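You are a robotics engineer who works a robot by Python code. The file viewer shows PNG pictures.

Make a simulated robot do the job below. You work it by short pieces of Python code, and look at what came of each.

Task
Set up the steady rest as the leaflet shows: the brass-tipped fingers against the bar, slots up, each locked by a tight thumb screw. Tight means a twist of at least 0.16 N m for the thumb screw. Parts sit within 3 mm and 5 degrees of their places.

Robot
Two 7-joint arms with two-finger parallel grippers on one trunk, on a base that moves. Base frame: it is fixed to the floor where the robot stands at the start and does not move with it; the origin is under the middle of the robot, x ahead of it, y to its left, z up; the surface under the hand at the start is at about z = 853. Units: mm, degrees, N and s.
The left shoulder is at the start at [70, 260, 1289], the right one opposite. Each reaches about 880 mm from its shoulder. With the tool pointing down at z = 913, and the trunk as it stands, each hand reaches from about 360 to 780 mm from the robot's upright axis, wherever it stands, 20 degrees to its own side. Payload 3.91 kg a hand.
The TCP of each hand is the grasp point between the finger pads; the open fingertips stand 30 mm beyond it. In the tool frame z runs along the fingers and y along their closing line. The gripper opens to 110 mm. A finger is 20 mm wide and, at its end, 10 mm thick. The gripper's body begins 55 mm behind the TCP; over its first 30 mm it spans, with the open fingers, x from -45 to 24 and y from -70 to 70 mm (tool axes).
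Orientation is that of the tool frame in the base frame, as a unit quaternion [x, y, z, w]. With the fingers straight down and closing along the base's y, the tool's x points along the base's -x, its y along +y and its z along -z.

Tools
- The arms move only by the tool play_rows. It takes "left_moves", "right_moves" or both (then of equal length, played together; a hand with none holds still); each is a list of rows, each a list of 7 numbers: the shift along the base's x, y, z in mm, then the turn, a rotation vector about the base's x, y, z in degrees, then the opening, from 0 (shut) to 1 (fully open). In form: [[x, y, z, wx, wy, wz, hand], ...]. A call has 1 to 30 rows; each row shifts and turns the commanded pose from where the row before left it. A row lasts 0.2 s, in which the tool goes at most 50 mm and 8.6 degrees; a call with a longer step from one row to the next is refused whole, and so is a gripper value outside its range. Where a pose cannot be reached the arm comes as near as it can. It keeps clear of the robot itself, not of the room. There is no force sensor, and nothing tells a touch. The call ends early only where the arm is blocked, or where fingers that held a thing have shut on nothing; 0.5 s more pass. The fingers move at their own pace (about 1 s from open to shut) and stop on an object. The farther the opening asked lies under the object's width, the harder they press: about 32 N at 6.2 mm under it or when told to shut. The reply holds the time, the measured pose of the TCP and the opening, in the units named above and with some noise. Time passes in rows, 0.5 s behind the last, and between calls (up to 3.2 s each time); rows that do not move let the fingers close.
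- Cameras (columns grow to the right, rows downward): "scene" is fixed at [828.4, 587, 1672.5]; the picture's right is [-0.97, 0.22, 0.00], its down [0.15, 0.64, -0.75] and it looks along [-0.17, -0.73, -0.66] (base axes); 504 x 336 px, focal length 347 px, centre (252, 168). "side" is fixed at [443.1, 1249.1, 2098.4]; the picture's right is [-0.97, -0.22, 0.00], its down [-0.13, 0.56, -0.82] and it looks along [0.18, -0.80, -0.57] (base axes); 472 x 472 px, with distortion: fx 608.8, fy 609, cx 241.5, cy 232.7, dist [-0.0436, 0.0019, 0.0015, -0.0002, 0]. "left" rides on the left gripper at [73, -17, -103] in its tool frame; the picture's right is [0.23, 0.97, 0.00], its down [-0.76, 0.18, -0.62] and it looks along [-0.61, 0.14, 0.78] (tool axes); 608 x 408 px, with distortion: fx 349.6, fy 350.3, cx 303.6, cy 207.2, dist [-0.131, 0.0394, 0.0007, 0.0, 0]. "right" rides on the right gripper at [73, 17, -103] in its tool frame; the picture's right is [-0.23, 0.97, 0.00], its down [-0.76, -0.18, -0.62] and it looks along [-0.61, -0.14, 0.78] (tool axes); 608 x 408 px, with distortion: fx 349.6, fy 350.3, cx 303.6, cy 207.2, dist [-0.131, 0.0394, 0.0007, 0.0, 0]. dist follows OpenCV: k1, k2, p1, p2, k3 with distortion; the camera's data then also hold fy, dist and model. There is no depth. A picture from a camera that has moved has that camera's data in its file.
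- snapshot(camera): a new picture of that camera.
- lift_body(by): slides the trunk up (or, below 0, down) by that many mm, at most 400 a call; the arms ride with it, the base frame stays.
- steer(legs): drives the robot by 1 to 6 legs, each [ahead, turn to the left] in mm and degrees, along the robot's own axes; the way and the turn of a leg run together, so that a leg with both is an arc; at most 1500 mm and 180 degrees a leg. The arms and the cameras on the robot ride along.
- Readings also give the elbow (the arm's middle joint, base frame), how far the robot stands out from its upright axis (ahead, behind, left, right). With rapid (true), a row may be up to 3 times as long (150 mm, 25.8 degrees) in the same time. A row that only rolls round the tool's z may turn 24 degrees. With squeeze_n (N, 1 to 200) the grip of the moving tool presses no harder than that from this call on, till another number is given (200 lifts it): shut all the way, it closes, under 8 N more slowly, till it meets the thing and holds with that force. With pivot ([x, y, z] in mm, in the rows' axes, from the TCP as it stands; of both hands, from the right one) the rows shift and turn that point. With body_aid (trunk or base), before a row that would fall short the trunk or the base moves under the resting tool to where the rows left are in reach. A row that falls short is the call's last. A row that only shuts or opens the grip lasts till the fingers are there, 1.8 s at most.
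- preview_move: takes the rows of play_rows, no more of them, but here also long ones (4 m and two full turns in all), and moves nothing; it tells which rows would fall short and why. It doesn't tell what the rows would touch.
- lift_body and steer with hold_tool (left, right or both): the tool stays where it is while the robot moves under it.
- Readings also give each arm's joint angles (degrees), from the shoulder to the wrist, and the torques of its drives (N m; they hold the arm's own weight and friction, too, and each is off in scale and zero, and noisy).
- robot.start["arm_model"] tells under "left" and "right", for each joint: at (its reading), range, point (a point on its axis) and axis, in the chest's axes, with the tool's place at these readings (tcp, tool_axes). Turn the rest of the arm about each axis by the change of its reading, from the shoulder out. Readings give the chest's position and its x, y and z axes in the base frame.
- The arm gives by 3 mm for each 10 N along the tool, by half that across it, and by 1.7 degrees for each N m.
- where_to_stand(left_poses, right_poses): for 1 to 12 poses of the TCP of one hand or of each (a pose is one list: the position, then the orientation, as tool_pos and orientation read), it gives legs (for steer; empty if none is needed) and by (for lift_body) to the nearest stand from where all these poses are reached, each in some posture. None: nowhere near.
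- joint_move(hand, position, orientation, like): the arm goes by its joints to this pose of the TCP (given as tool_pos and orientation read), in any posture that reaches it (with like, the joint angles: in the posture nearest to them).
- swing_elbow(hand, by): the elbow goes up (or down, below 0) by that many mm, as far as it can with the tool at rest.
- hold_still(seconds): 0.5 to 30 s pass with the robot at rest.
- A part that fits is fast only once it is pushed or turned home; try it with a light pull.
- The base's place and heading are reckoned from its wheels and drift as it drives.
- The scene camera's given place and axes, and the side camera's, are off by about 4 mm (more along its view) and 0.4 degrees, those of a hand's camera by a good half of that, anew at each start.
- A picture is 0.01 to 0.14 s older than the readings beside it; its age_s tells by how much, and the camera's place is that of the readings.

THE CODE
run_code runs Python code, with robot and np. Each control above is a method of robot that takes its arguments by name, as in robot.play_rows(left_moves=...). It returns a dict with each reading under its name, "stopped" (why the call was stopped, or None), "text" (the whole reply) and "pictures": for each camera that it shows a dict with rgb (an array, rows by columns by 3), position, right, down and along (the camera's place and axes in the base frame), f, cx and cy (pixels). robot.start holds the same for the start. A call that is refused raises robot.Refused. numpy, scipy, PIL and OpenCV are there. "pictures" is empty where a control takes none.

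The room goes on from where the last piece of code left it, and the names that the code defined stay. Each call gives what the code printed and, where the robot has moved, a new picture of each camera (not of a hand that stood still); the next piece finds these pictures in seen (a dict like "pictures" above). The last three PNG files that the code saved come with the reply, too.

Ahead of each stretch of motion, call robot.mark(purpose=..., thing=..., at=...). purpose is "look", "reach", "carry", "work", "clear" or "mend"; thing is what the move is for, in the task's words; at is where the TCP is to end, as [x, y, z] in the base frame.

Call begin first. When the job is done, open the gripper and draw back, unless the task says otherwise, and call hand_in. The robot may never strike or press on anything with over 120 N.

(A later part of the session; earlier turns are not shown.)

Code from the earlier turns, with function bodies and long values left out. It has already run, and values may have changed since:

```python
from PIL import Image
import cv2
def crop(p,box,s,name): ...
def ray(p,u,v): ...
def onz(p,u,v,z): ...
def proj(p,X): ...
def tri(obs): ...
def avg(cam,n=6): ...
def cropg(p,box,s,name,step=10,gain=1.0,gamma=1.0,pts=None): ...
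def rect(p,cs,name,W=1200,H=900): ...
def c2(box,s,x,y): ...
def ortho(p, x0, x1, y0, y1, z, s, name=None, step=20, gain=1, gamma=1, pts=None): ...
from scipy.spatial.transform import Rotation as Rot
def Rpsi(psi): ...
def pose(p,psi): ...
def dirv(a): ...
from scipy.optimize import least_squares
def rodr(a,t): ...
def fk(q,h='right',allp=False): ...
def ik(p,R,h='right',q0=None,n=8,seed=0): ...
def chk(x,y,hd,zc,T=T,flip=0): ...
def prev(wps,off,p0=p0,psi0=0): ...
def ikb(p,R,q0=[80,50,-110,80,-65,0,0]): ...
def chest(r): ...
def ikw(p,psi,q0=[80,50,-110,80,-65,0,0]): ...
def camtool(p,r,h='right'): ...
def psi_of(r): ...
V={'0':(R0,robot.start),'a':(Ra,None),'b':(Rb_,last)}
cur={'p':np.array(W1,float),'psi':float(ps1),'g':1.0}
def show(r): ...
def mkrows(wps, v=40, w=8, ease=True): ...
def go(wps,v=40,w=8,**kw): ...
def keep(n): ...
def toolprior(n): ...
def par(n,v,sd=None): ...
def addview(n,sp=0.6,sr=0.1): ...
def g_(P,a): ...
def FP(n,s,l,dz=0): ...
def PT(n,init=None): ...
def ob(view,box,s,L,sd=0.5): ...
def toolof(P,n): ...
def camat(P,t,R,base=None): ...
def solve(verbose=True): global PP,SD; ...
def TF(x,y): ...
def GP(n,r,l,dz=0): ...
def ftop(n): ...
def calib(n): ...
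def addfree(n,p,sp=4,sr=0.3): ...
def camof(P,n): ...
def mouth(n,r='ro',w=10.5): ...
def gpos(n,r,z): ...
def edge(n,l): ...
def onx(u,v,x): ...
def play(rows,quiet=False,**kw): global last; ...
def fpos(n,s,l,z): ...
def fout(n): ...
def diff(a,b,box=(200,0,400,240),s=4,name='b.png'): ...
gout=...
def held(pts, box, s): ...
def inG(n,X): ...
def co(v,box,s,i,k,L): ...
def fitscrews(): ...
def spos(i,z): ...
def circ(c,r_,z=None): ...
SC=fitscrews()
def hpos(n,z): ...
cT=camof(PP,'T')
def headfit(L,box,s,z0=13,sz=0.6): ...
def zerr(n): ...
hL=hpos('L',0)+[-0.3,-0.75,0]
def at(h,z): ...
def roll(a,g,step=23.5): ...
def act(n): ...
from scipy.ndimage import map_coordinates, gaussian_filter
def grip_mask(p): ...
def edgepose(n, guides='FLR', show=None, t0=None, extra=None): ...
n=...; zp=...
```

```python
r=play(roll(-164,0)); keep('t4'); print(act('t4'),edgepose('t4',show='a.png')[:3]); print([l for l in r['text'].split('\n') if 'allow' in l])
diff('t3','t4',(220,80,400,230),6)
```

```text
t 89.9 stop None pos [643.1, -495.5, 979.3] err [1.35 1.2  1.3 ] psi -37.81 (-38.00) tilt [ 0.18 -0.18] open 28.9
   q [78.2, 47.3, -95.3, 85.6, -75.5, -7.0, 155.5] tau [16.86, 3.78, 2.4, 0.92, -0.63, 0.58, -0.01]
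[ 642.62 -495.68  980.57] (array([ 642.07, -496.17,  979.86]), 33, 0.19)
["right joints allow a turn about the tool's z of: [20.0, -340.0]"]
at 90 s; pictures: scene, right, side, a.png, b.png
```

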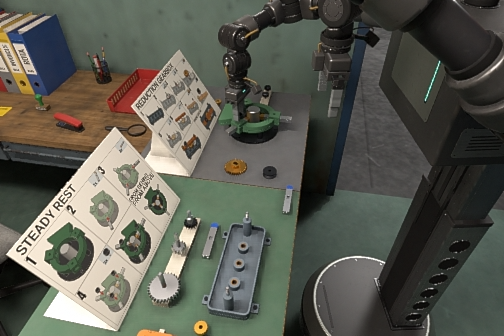

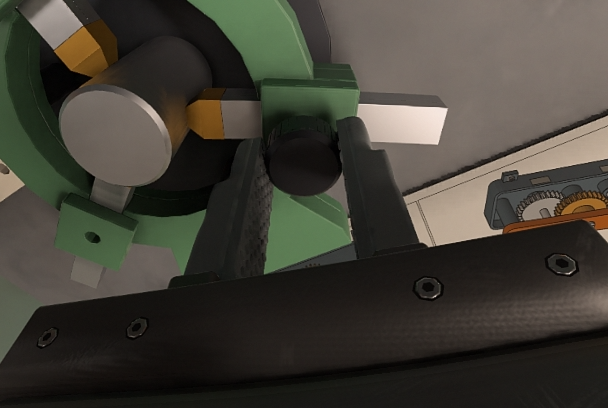

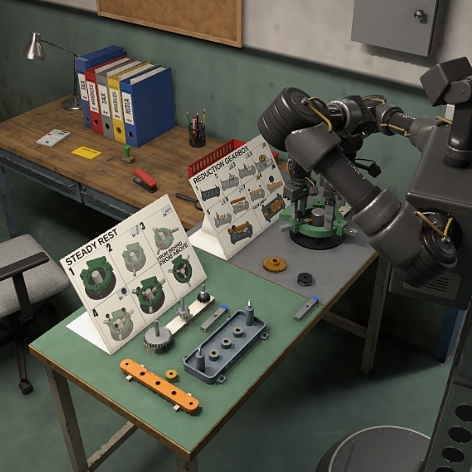

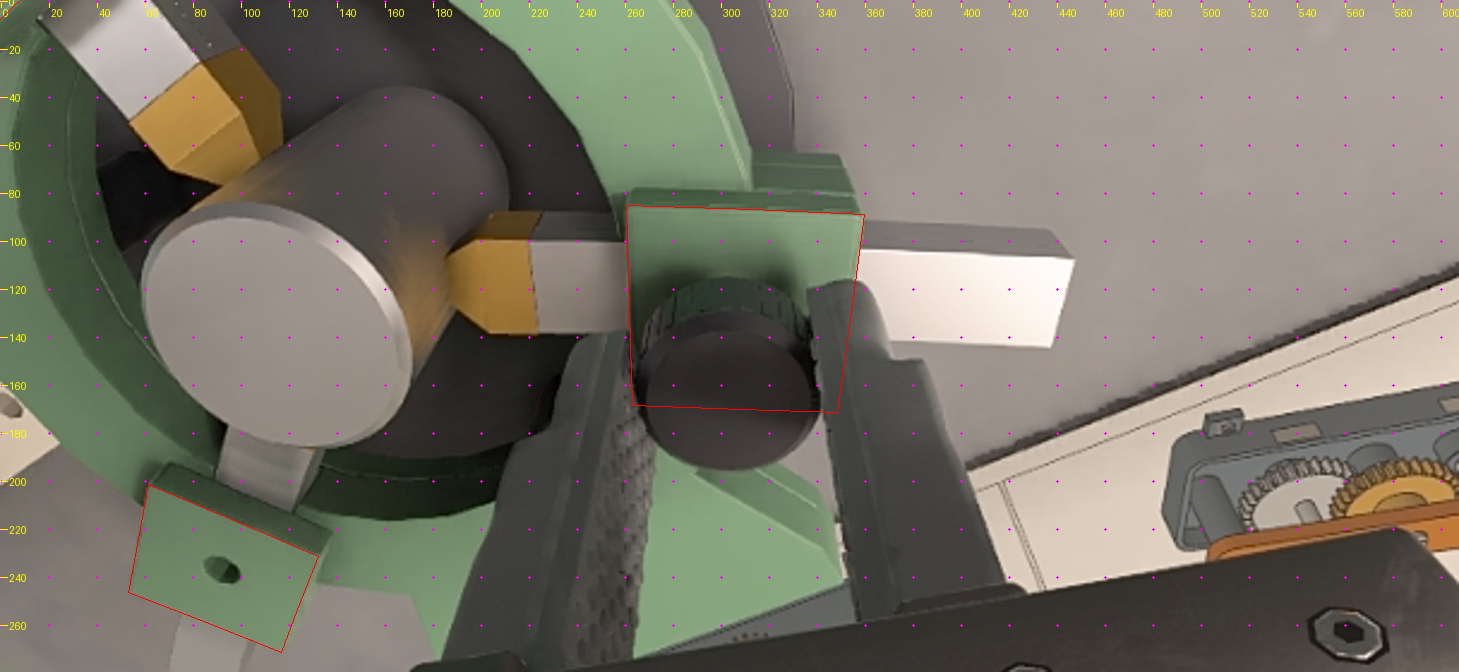

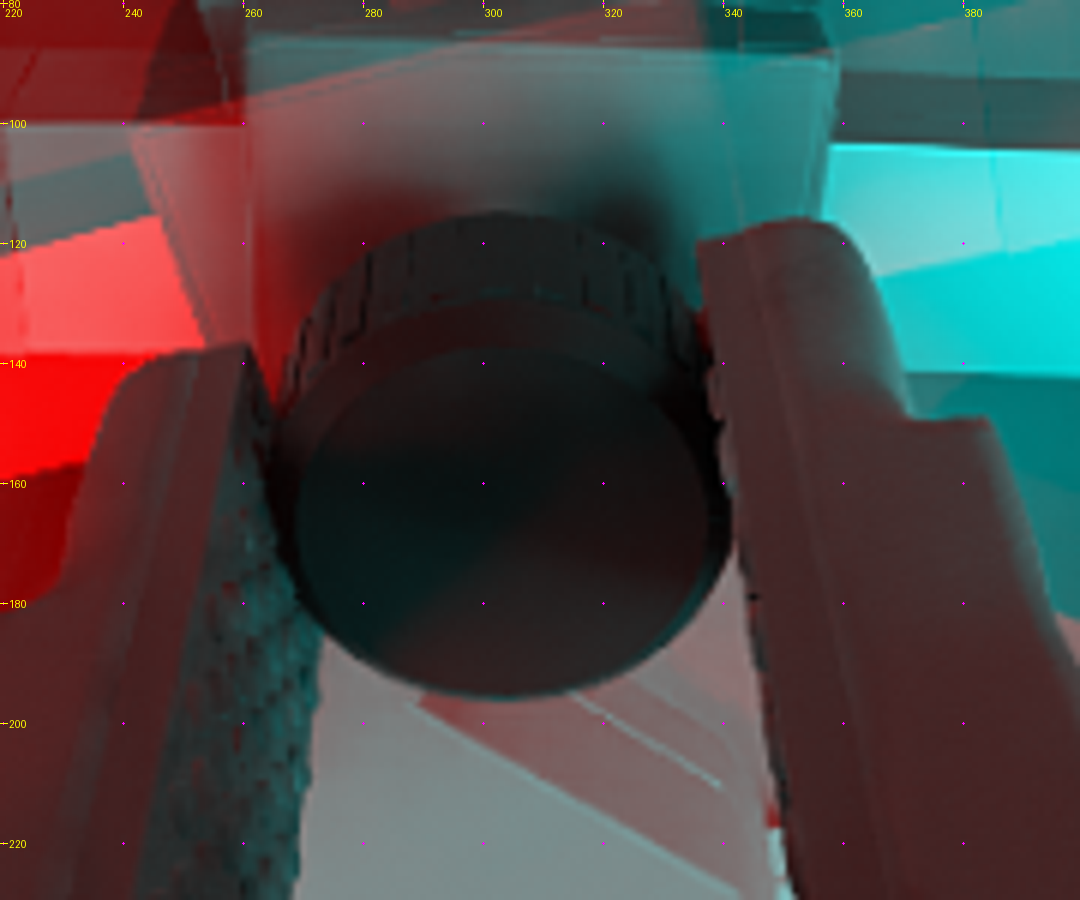

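```python
hL=np.array([642.0,-496.2,0])
def headz(n,z0=13):
    # head's place in the tool frame from its outline
    p=V[n][0]; rgb=np.sqrt(np.asarray(p['rgb'],float)); x=np.array([0.3,0,z0])
    def model(x):
        A=[x+[0,0,SC[10]]+SC[8]*dirv(a) for a in np.arange(-35,60,6)]; B=[x+SC[7]*dirv(a) for a in np.arange(165,222,5)]
        return np.array(A+B),np.array([dirv(a+90) for a in list(np.arange(-35,60,6))+list(np.arange(165,222,5))])
    for w in (5,2.5):
        X,Dv=model(x);uv=proj(cT,X);tg=proj(cT,X+Dv)-uv;tg/=np.linalg.norm(tg,axis=1)[:,None];nr=tg[:,::-1]*[1,-1];tar=[];ok=[]
        for i,(u,v) in enumerate(uv):
            ss=np.arange(-w-.5,w+.51,.1); prof=np.mean([[map_coordinates(rgb[...,ch],[v+ss*nr[i,1]+a*tg[i,1],u+ss*nr[i,0]+a*tg[i,0]],order=1) for ch in range(3)] for a in (-1,0,1)],0)
            gr=np.linalg.norm(prof[:,10:]-prof[:,:-10],axis=0); j=gr.argmax()
            if gr[j]>0.5: ok.append(i);tar.append(uv[i]+ss[j+5]*nr[i])
        r=least_squares(lambda x: np.r_[((proj(cT,model(x)[0][ok])-tar)*nr[ok]).sum(1)/0.5,(x[2]-z0)/0.01],x,loss='cauchy');x=r.x
    o=cT['position']; d=x+[0,0,7]-o; return o,d/np.linalg.norm(d)
def screwz(n,gn):
    t,_,_,c=edgepose(n); o,d=headz(n); R=np.stack([c['right'],c['down'],c['along']],1)@np.stack([cT['right'],cT['down'],cT['along']],0)
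    o=c['position'];d=R@d;h=hpos(gn,0); s=(h[:2]-o[:2])@d[:2]/(d[:2]@d[:2]); q=o+s*d
    return 'tool',t,'head top z %.2f side %.2f'%(q[2]+7,np.linalg.norm(q[:2]-h[:2]))
for n in ('sL3','t1','t2','t3','t4'): print(n,screwz(n,'L'))
op=38/110
d=at(hL,979.8)-cur['p']
r=play([[*map(float,d),0,0,0,op],[0,0,0,0,0,0,op]]+roll(318,op)); keep('u0'); print(screwz('u0','L'))
r=play([[0,0,0,0,0,0,0],[0,0,-1.8,0,0,0,0]],squeeze_n=18); keep('u1'); print(screwz('u1','L'))
for k in range(3):
    r=play(roll(-108,0)); n='u%d'%(k+2); keep(n); print(screwz(n,'L'))
    if abs(r['right_joint torques'][6]+0.05)>0.15 or r['stopped']: break
diff('u1',n,(220,80,400,230),6)
```

```text
sL3 ('tool', array([ 640.97, -495.89,  986.96]), 'head top z 972.39 side 1.14')
t1 ('tool', array([ 641.49, -496.06,  982.51]), 'head top z 968.33 side 0.62')
t2 ('tool', array([ 641.73, -495.95,  980.27]), 'head top z 965.90 side 0.23')
t3 ('tool', array([ 641.75, -495.82,  980.09]), 'head top z 965.85 side 0.21')
t4 ('tool', array([ 642.07, -496.17,  979.86]), 'head top z 965.47 side 0.19')
t 93.5 stop None pos [641.8, -495.3, 980.9] err [-0.2  0.9  1.1] psi -79.61 (280.00) tilt [0.07 0.09] open 38.0
   q [95.0, 43.0, -127.9, 89.6, -55.5, 3.8, -154.0] tau [23.21, 0.43, 3.5, -1.17, 0.25, -0.32, -0.1]
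('tool', array([ 640.56, -496.27,  977.85]), 'head top z 965.77 side 1.26')
t 94.8 stop None pos [641.4, -496.3, 979.7] err [-0.6 -0.1  1.7] psi -79.93 (280.00) tilt [ 0.09 -0.07] open 29.4
   q [95.0, 42.9, -127.8, 89.5, -55.5, 3.9, -153.6] tau [19.17, 0.13, 2.62, -0.79, 0.09, 0.1, -0.04]
('tool', array([ 642.14, -495.8 ,  979.88]), 'head top z 965.73 side 0.01')
t 96.2 stop None pos [641.5, -496.3, 979.3] err [-0.5 -0.1  1.3] psi 172.20 (172.00) tilt [ 0.11 -0.01] open 29.4
   q [86.0, 46.2, -110.1, 87.4, -67.0, -1.8, -51.0] tau [20.04, 2.69, 3.74, -0.45, 0.0, -0.11, -0.03]
('tool', array([ 640.8 , -496.54,  978.21]), 'head top z 965.69 side 1.05')
t 97.8 stop None pos [640.9, -496.2, 980.4] err [-1.1  0.   2.4] psi 63.60 (64.00) tilt [ 0.06 -0.1 ] open 29.4
   q [81.0, 47.1, -100.6, 86.2, -72.4, -5.0, 55.1] tau [19.41, 3.0, 3.46, -0.41, -0.38, 0.01, -0.02]
('tool', array([ 641.48, -496.05,  979.62]), 'head top z 964.69 side 0.22')
t 99.2 stop None pos [640.9, -496.1, 980.0] err [-1.1  0.1  2. ] psi -44.05 (-44.00) tilt [0. 0.] open 29.4
   q [77.4, 47.4, -94.4, 85.3, -75.6, -7.4, 161.3] tau [19.29, 4.38, 3.56, 0.77, -0.24, 0.0, 0.01]
('tool', array([ 641.66, -495.96,  979.2 ]), 'head top z 964.62 side 0.34')
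at 99 s; pictures: scene, right, side, b.png
```

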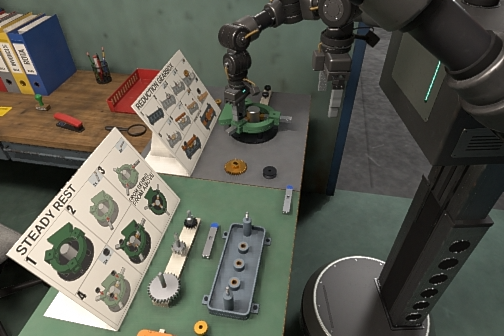

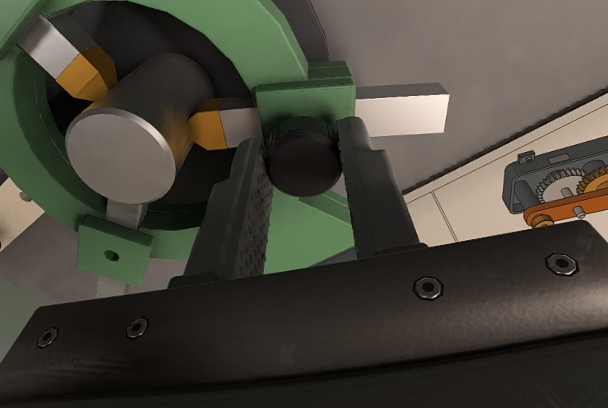

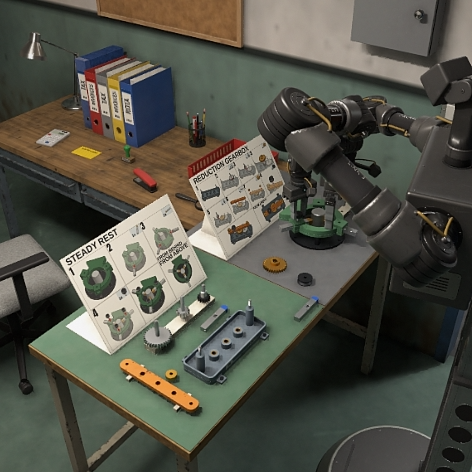

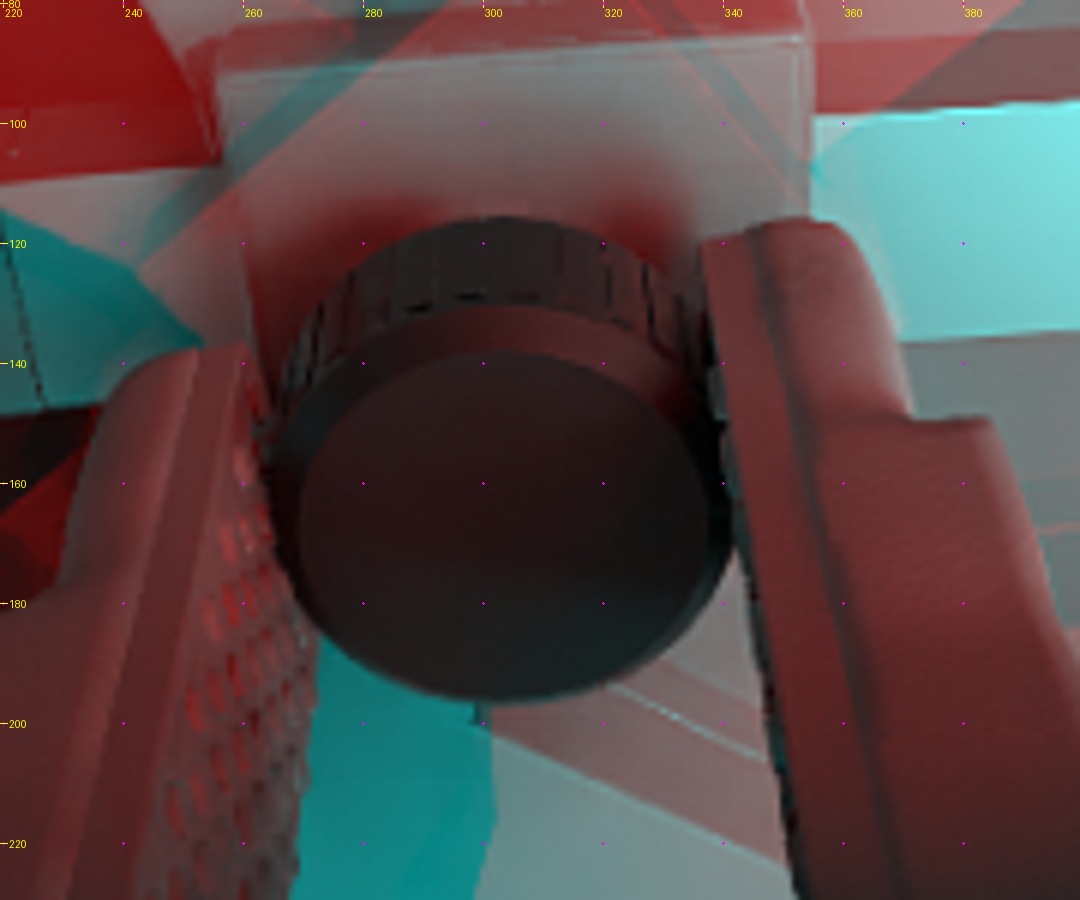

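```python
def knurl(names,name='b.png'):
    ims=[]
    for n in names:
        a=np.asarray(V[n][0]['rgb'],float)[105:160,255:350]; a=255*np.clip(a/110,0,1)**0.7
        ims.append(np.asarray(Image.fromarray(a.astype(np.uint8)).resize((95*7,55*5),Image.BICUBIC)))
    Image.fromarray(np.vstack(ims)).save(name)
SN=[0]
def rewind(h,z,a,op=38/110,sq=18,press=1.8):
    d=at(h,z)-cur['p']
    return play([[*map(float,d),0,0,0,op],[0,0,0,0,0,0,op]]+roll(a,op)+[[0,0,0,0,0,0,op],[0,0,0,0,0,0,0],[0,0,-press,0,0,0,0]],squeeze_n=sq)
def turn(gn,chunks):
    SN[0]+=1;ns=['k%d_0'%SN[0]];keep(ns[0]);tight=False
    for k,a in enumerate(chunks):
        r=play(roll(-a,0)); n='k%d_%d'%(SN[0],k+1); keep(n); ns.append(n); print(screwz(n,gn))
        if abs(r['right_joint torques'][6]+0.03)>0.12 or r['stopped']: tight=True;break
    knurl(ns); return tight
rewind(hL,978.6,324); print(turn('L',[108,108,108]))
```

```text
t 104.6 stop None pos [640.9, -495.9, 980.0] err [-1.1  0.3  3.2] psi -80.18 (280.00) tilt [ 0.01 -0.16] open 28.7
   q [94.4, 42.8, -127.4, 89.1, -55.7, 3.7, -153.6] tau [19.1, 0.21, 1.98, -0.26, -0.24, 0.28, 0.0]
t 106.1 stop None pos [642.5, -495.3, 977.5] err [0.5 0.9 0.7] psi 171.98 (172.00) tilt [-0.01 -0.11] open 28.7
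   q [84.5, 46.3, -107.8, 86.6, -68.0, -2.5, -51.7] tau [19.01, 2.47, 3.28, -0.15, -0.16, 0.1, 0.0]
('tool', array([ 640.91, -496.49,  976.95]), 'head top z 964.49 side 0.98')
t 107.6 stop None pos [642.2, -495.4, 977.1] err [0.2 0.8 0.3] psi 63.70 (64.00) tilt [ 0.16 -0.04] open 28.7
   q [79.2, 47.2, -97.7, 85.7, -73.8, -6.3, 54.3] tau [18.96, 2.35, 4.09, 0.95, 0.03, 0.46, 0.0]
('tool', array([ 641.32, -496.31,  977.6 ]), 'head top z 962.34 side 0.24')
t 109.0 stop None pos [642.9, -495.1, 976.7] err [ 0.9  1.1 -0.1] psi -44.31 (-44.00) tilt [0.15 0.06] open 28.7
   q [76.3, 47.3, -92.4, 85.0, -76.8, -8.1, 161.0] tau [18.69, 3.88, 3.59, 0.68, -0.23, 0.27, 0.01]
('tool', array([ 641.74, -496.04,  977.58]), 'head top z 963.36 side 0.21')
False
at 109 s; pictures: scene, side, b.png
```

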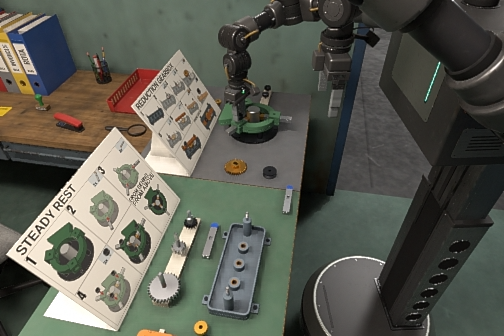

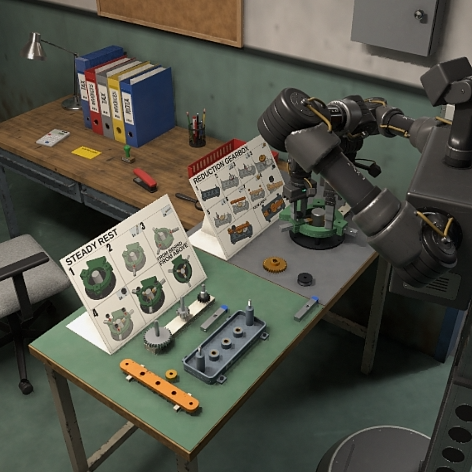

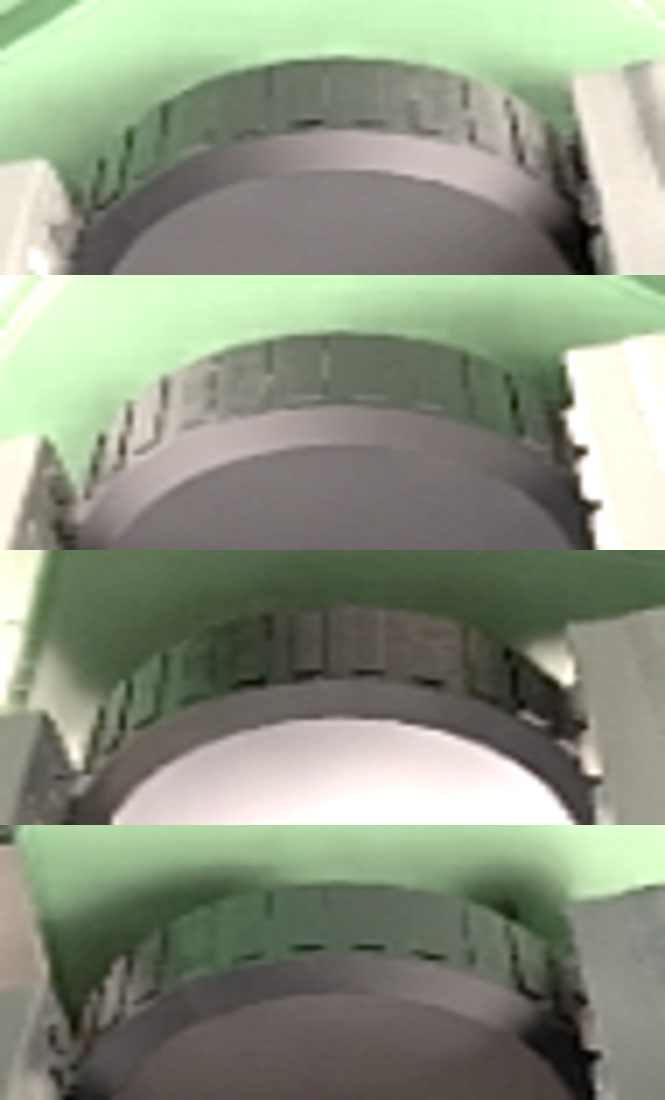

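```python
rewind(hL,977.0,324,press=1.5); print(turn('L',[108,108,108]))
```

```text
t 114.1 stop None pos [641.2, -495.4, 976.7] err [-0.8  0.8  1.2] psi -80.02 (280.00) tilt [-0.07 -0.09] open 29.0
   q [94.8, 42.6, -128.2, 89.1, -55.2, 4.1, -153.5] tau [20.98, 0.15, 3.13, -1.5, 0.34, -0.33, -0.08]
t 115.6 stop None pos [641.3, -495.6, 976.4] err [-0.7  0.6  0.9] psi 171.74 (172.00) tilt [ 0.11 -0.01] open 29.0
   q [84.8, 46.3, -108.4, 86.9, -67.6, -2.4, -51.3] tau [19.85, 3.16, 3.61, -0.37, -0.25, -0.07, -0.04]
('tool', array([ 640.87, -496.55,  975.1 ]), 'head top z 963.29 side 0.99')
t 117.0 stop None pos [642.6, -495.8, 976.1] err [0.6 0.4 0.6] psi 63.76 (64.00) tilt [ 0.06 -0.1 ] open 29.0
   q [78.9, 47.2, -97.6, 85.6, -73.6, -6.4, 54.1] tau [19.19, 3.88, 3.12, 0.71, -0.43, -0.07, 0.01]
('tool', array([ 641.6 , -496.13,  976.22]), 'head top z 962.11 side 0.02')
t 118.4 stop None pos [642.6, -495.7, 975.7] err [0.6 0.5 0.2] psi -44.31 (-44.00) tilt [-0.04 -0.11] open 29.0
   q [76.1, 47.2, -92.4, 84.8, -76.6, -8.3, 161.0] tau [20.2, 4.34, 3.97, 0.24, -0.47, 0.01, 0.0]
('tool', array([ 641.96, -495.92,  975.59]), 'head top z 962.05 side 0.07')
False
at 118 s; pictures: scene, side, b.png
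```

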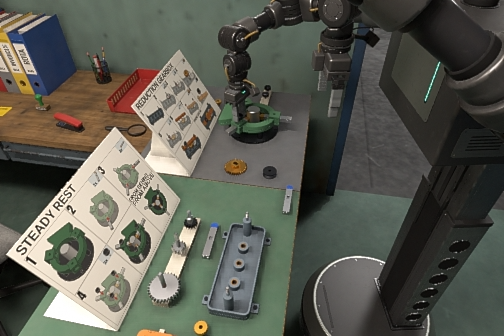

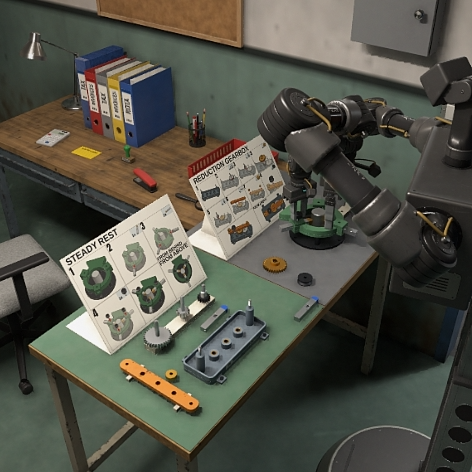

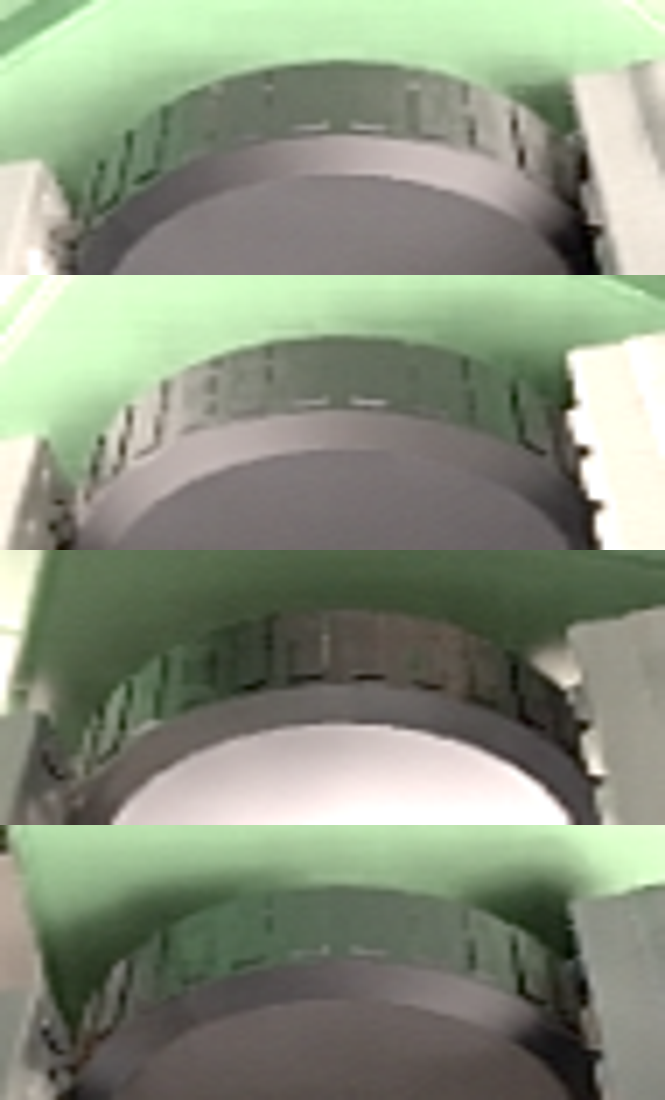

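```python
rewind(hL,975.7,324,press=1.3); print(turn('L',[108,108,108]))
```

```text
t 123.5 stop None pos [642.0, -494.5, 976.3] err [0.  1.7 1.9] psi -80.18 (280.00) tilt [0.24 0.1 ] open 29.0
   q [95.9, 42.3, -130.4, 89.8, -53.4, 4.5, -152.5] tau [19.75, 0.24, 2.36, -0.89, -0.14, 0.05, -0.13]
t 124.9 stop None pos [642.5, -494.8, 975.9] err [0.5 1.4 1.5] psi 172.20 (172.00) tilt [ 0.21 -0.24] open 29.0
   q [86.3, 45.9, -111.7, 87.4, -65.4, -1.8, -50.6] tau [18.93, 2.72, 2.62, 0.63, -0.53, 0.3, -0.02]
('tool', array([ 642.49, -495.94,  975.02]), 'head top z 961.57 side 0.02')
t 126.4 stop None pos [641.5, -495.4, 975.0] err [-0.5  0.8  0.6] psi 63.44 (64.00) tilt [-0.04 -0.16] open 29.0
   q [78.8, 47.1, -97.3, 85.5, -74.1, -6.6, 54.4] tau [19.94, 2.65, 3.85, 0.89, -0.42, 0.45, 0.01]
('tool', array([ 641.47, -496.42,  975.32]), 'head top z 961.29 side 0.04')
t 127.9 stop None pos [641.7, -494.4, 975.0] err [-0.3  1.8  0.6] psi -44.05 (-44.00) tilt [0.04 0.11] open 28.9
   q [77.9, 47.2, -95.9, 85.2, -74.4, -6.9, 161.3] tau [21.73, 3.81, 4.91, -0.46, -0.01, -0.22, 0.19]
('tool', array([ 641.59, -495.55,  974.58]), 'head top z 960.94 side 0.10')
True
at 128 s; pictures: scene, side, b.png
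```

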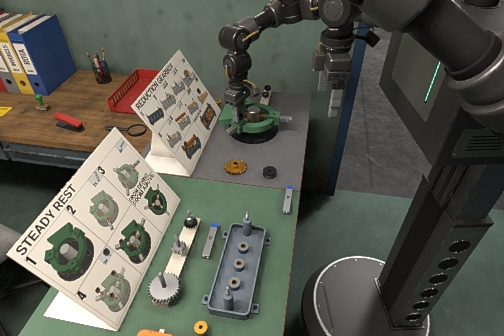

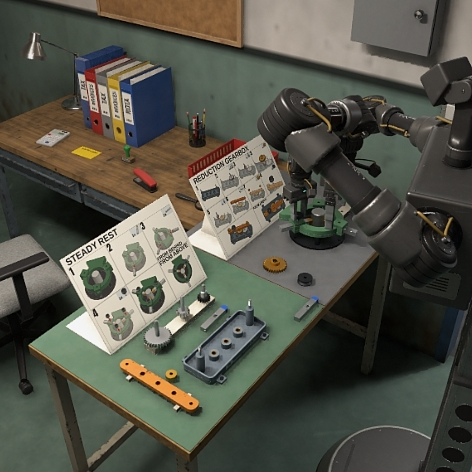

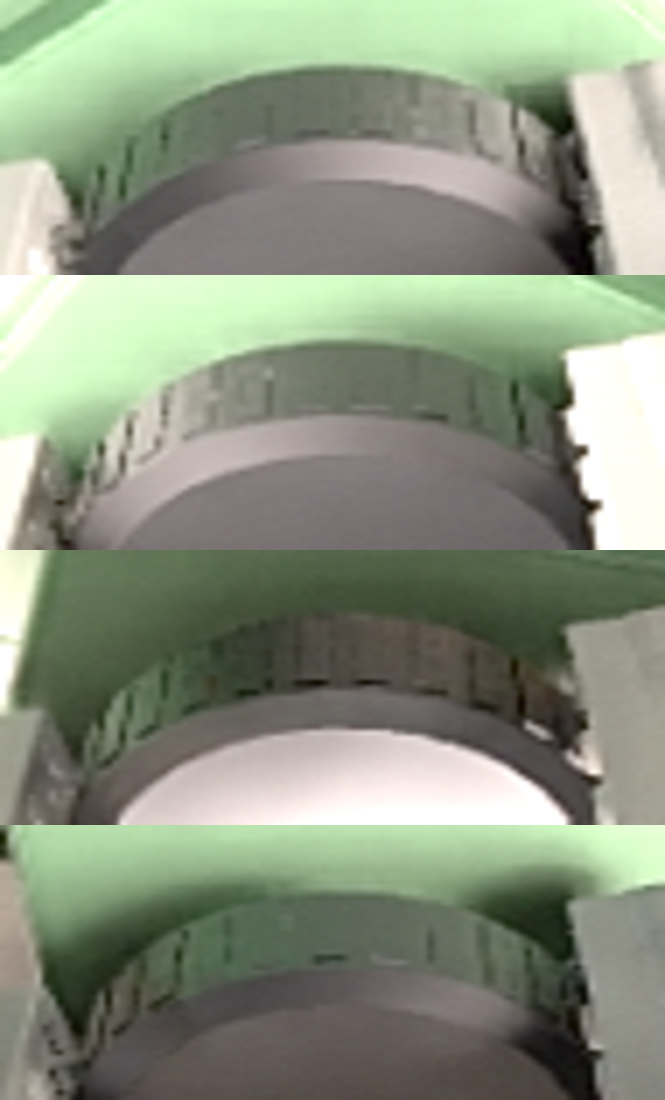

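```python
r=play([[0,0,0,0,0,0,0]]*2+roll(-9,0,3),squeeze_n=200); keep('f1'); print(screwz('f1','L')); print([l for l in r['text'].split('\n') if 'allow' in l])
knurl(['k3_3','f1'])
```

```text
t 129.1 stop None pos [641.7, -494.2, 974.9] err [-0.3  2.   0.5] psi -52.46 (-53.00) tilt [-0.05  0.15] open 28.8
   q [77.0, 47.2, -94.4, 85.0, -75.3, -7.4, 169.4] tau [21.45, 4.73, 4.74, -0.65, 0.09, -0.36, 0.35]
('tool', array([ 641.41, -495.32,  974.56]), 'head top z 961.03 side 0.25')
["right joints allow a turn about the tool's z of: [0.0, -350.0]"]
at 129 s; pictures: scene, right, side, b.png
```

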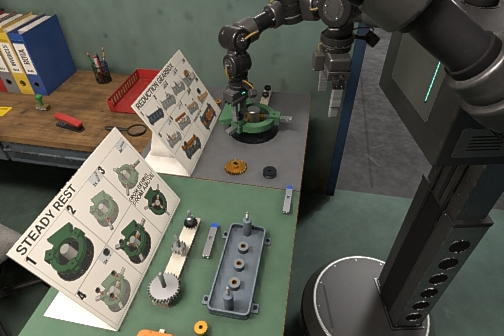

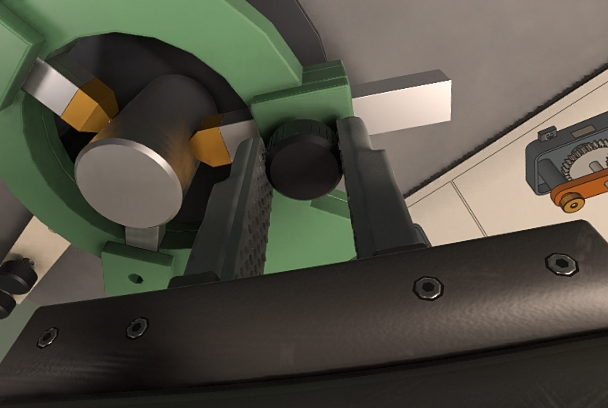

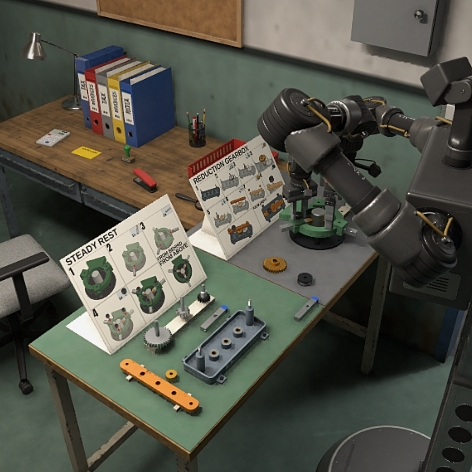

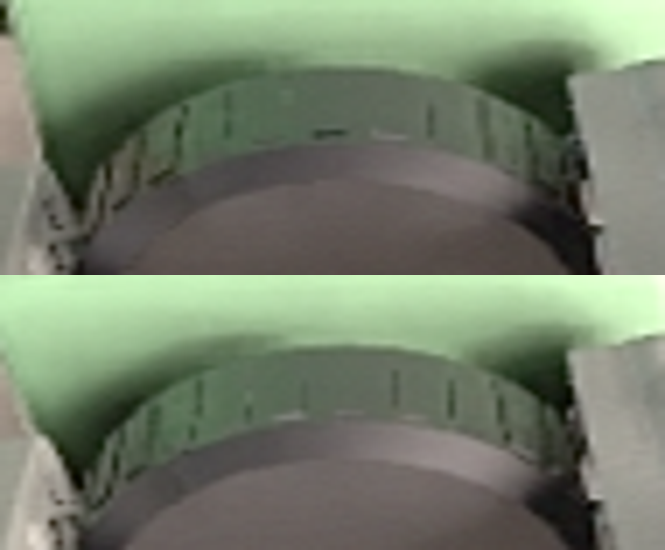

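```python
op=42/110
robot.mark(purpose='clear',thing='first thumb screw',at=list(map(float,at(hL,1002))))
r=play([[0,0,0,0,0,0,op]]*2+mkrows([(at(hL,985),-45,op,11),(at(hL,1002),-37,op,18)],w=8.4)); keep('cL')
robot.mark(purpose='reach',thing='second thumb screw',at=list(map(float,spos(1,914.5))))
rows=mkrows([(spos(1,990)+[35,50,0],115,op,30),(spos(1,960)+[6,9,0],140,op,22),(spos(1,940),157,op,12)],w=8.45); print(len(rows),robot.preview_move(right_moves=rows)['text'])
r=play(rows); keep('hS2'); print(toolprior('hS2')[2])
cropg(calib('hS2'),(200,40,420,220),5,'a.png',20,gamma=0.6,pts=[circ(spos(1,SC[6]),SC[7])])
```

```text
t 130.6 stop None pos [641.1, -496.7, 1002.0] err [-0.9 -0.5  0. ] psi -37.20 (-37.00) tilt [0.07 0.22] open 41.8
   q [82.8, 48.1, -99.2, 88.2, -75.1, -4.3, 156.9] tau [22.11, 2.8, 4.79, -0.23, 0.16, -0.23, -0.06]
24 every row is in reach
t 135.8 stop None pos [479.0, -736.4, 938.8] err [ 0.35  0.15 -1.2 ] psi 156.68 (157.00) tilt [-0.11  0.02] open 41.8
   q [85.1, 70.1, -123.6, 71.4, -53.0, 9.8, -71.8] tau [14.87, 3.06, 2.8, -1.85, 0.14, -0.27, -0.05]
[array([ 478.94, -737.48,  937.87]), array([ 479. , -736.4,  938.8]), array([ 478.65, -736.55,  940.  ])]
at 136 s; pictures: scene, right, side, a.png
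```

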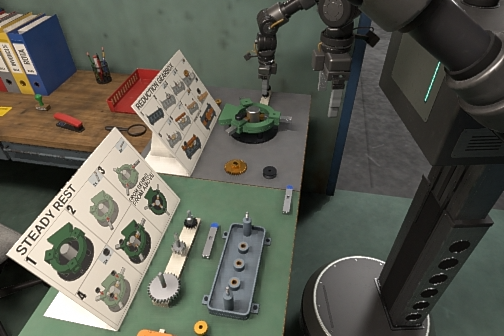

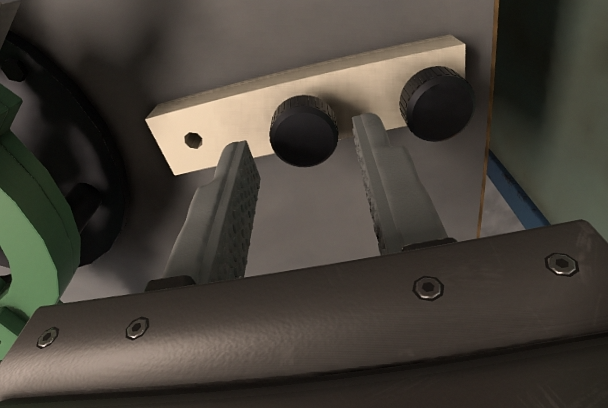

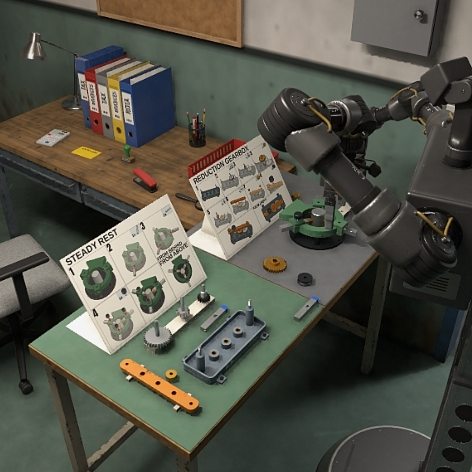

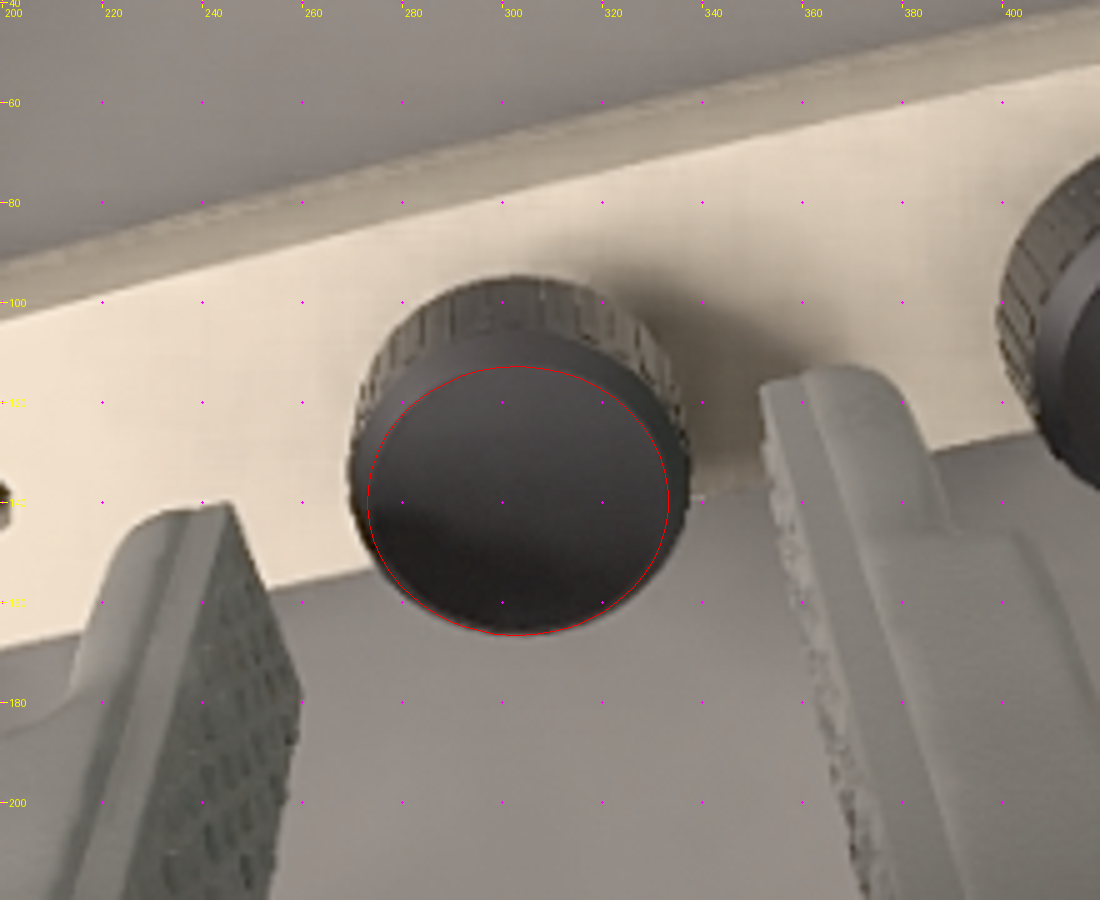

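```python
r=go([(spos(1,922),157,38/110,10),(spos(1,914.8),157,38/110,4)],quiet=True)
r=play([[0,0,0,0,0,0,0]]*2); keep('gS2'); print(toolprior('gS2')[2])
robot.mark(purpose='carry',thing='second thumb screw',at=list(map(float,hpos('F',980))))
s=cur['p'].copy()
wps=[(s+[0,0,5],157,0,5),(s+[0,0,28],157,0,12),(s+[2,15,66],173,0,22),(s+[6,55,94],198,0,20),(hpos('F',1010)+[-2,-14,0],274,0,30),(hpos('F',1000),282,0,9)]
rows=mkrows(wps,w=8.45); pv=robot.preview_move(right_moves=rows+[[0,0,-22,0,0,0,0],[0,0,0,0,0,-160,0],[0,0,0,0,0,-160,0]])['text']; print(len(rows),pv)
if 'every row' in pv and 28<r['right_opening']<30:
    r=play(rows); print([l for l in r['text'].split('\n') if 'allow' in l]); keep('sF0'); print(toolprior('sF0')[2]); diff('gS2','sF0',(220,80,400,230),6)
    e=edgepose('sF0',show='c.png'); print(e[:3])
    cropg(e[3],(220,60,400,230),6,'a.png',10,gamma=0.6,pts=[gout('F'),circ(hpos('F',PP['Qz']),4.5)])
```

```text
t 138.0 stop None pos [478.0, -736.0, 913.8] err [-0.65  0.55 -1.  ] psi 156.68 (157.00) tilt [-0.11  0.02] open 28.8
   q [80.5, 68.0, -123.4, 68.6, -49.0, 10.8, -71.2] tau [15.46, 3.79, 2.55, -1.93, 0.15, -0.18, -0.06]
[array([ 478.45, -735.85,  915.79]), array([ 478. , -736. ,  913.8]), array([ 478.65, -736.55,  914.8 ])]
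19 every row is in reach
t 142.2 stop None pos [500.7, -512.0, 999.6] err [-0.42  1.02 -0.4 ] psi -78.14 (282.00) tilt [0.16 0.02] open 28.8
   q [95.8, 64.7, -122.7, 116.9, -64.0, -9.9, -152.8] tau [15.65, 0.23, 4.08, 0.82, 0.11, -0.14, -0.08]
["right joints allow a turn about the tool's z of: [320.0, -20.0]"]
[array([ 501.58, -512.6 ,  998.8 ]), array([ 500.7, -512. ,  999.6]), array([ 501.12, -513.02, 1000.  ])]
(array([ 500.95, -512.96,  999.11]), 44, 0.16)
at 142 s; pictures: scene, right, side, b.png, c.png, a.png
```

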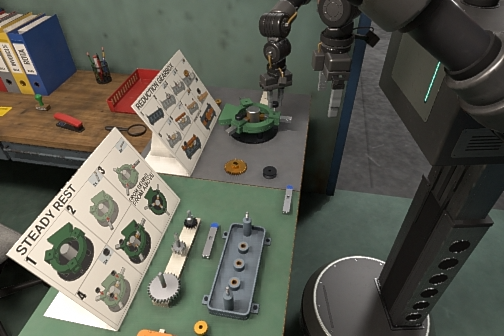

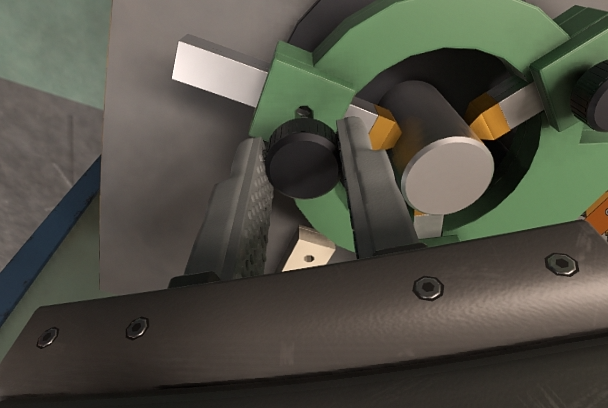

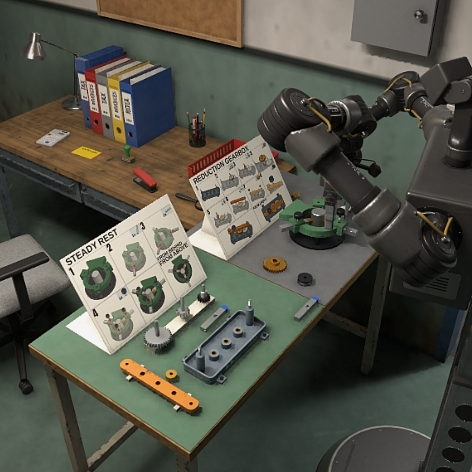

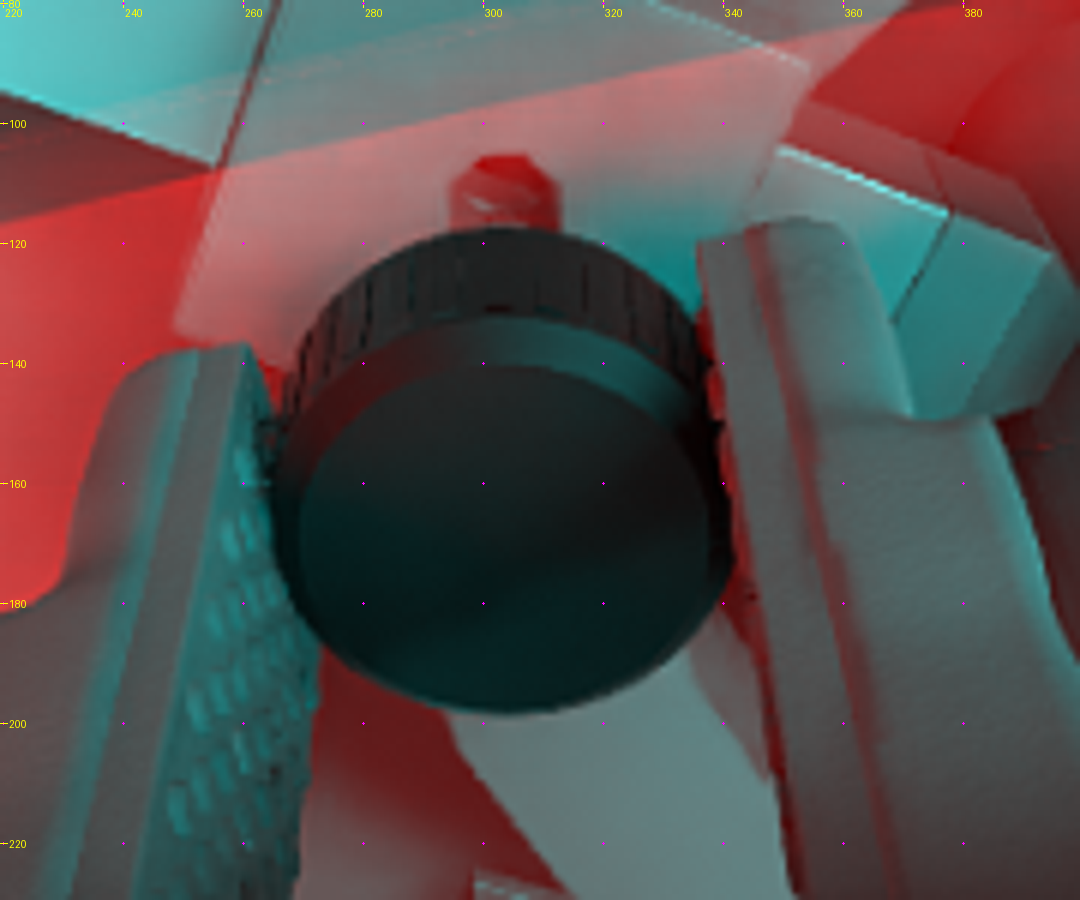

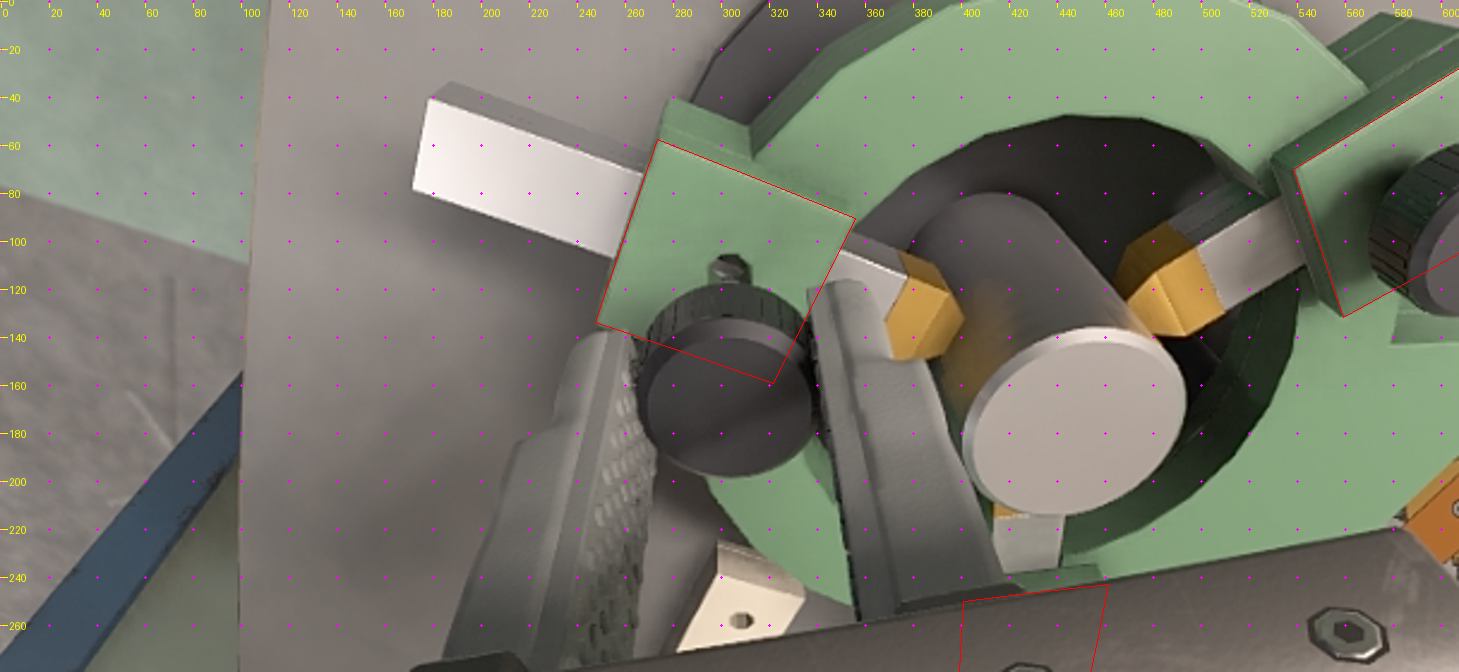

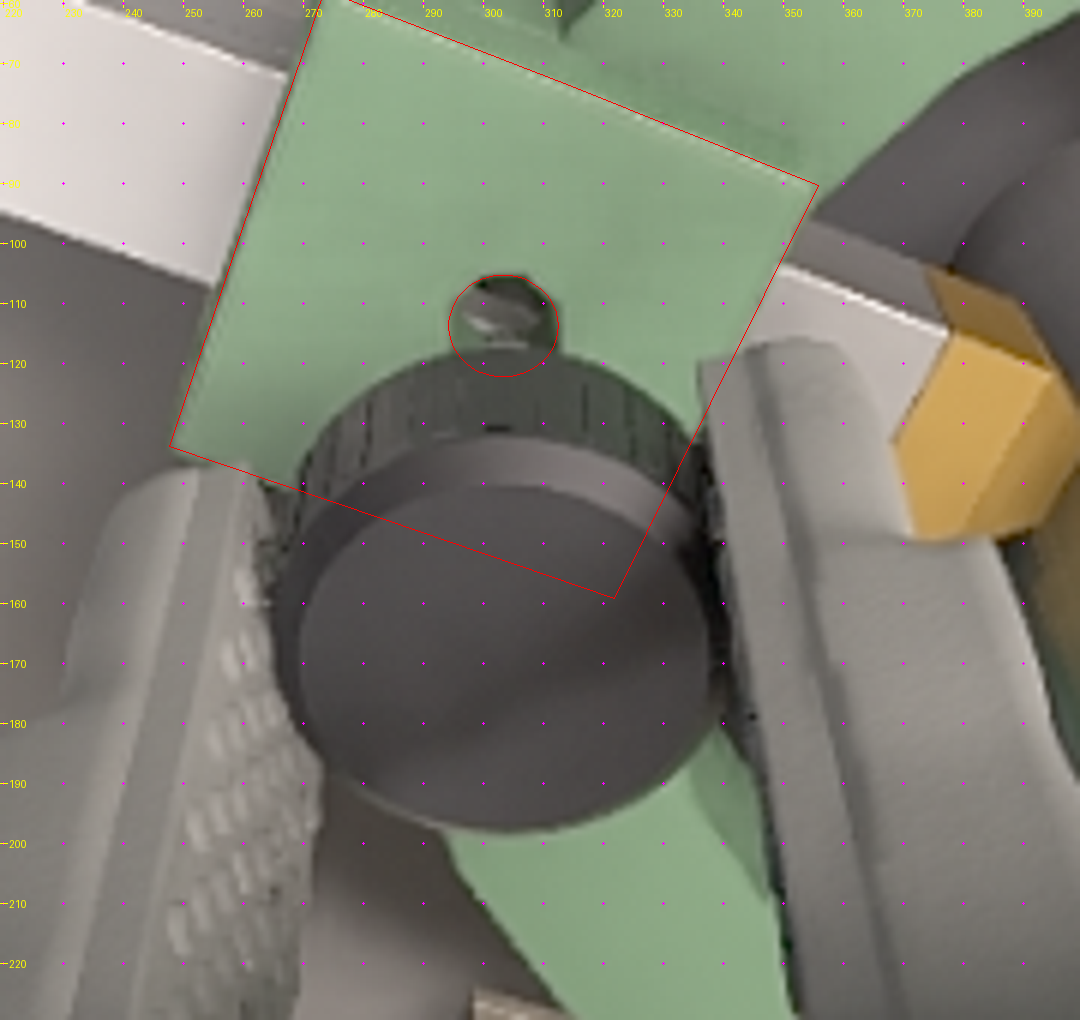

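```python
hF=hpos('F',0)+[0.2,0.2,0]
r=go([(at(hF,996),290,0,5),(at(hF,993),294,0,5),(at(hF,984.5),294,0,2.2)]); keep('sF1'); e=edgepose('sF1'); print(act('sF1'),e[:3])
if (e[0][2]+act('sF1')[2])/2<985.7:
    r=go([(at(hF,978.3),294,0,2.1)]); keep('sF2'); e=edgepose('sF2'); print(act('sF2'),e[:3],screwz('sF2','F'))
```

```text
t 143.7 stop None pos [500.8, -513.6, 983.4] err [-0.52 -0.78 -1.1 ] psi -66.59 (294.00) tilt [0.06 0.1 ] open 28.8
   q [93.4, 64.0, -123.0, 115.1, -61.7, -10.9, -165.7] tau [16.11, 0.59, 4.2, 0.4, 0.19, -0.11, -0.08]
[ 501.39 -513.26  983.76] (array([ 500.85, -513.2 ,  983.82]), 37, 0.1)
t 144.7 stop None pos [501.0, -512.5, 979.7] err [-0.32  0.32  1.4 ] psi -66.59 (294.00) tilt [0.06 0.1 ] open 28.8
   q [92.7, 63.8, -123.0, 114.6, -61.1, -11.1, -166.2] tau [12.81, 1.36, 2.18, -0.41, 0.3, -0.62, -0.09]
[ 501.47 -512.07  980.23] (array([ 500.82, -512.64,  979.92]), 31, 0.1) ('tool', array([ 500.82, -512.64,  979.92]), 'head top z 966.06 side 0.09')
at 145 s; pictures: scene, right, side
```

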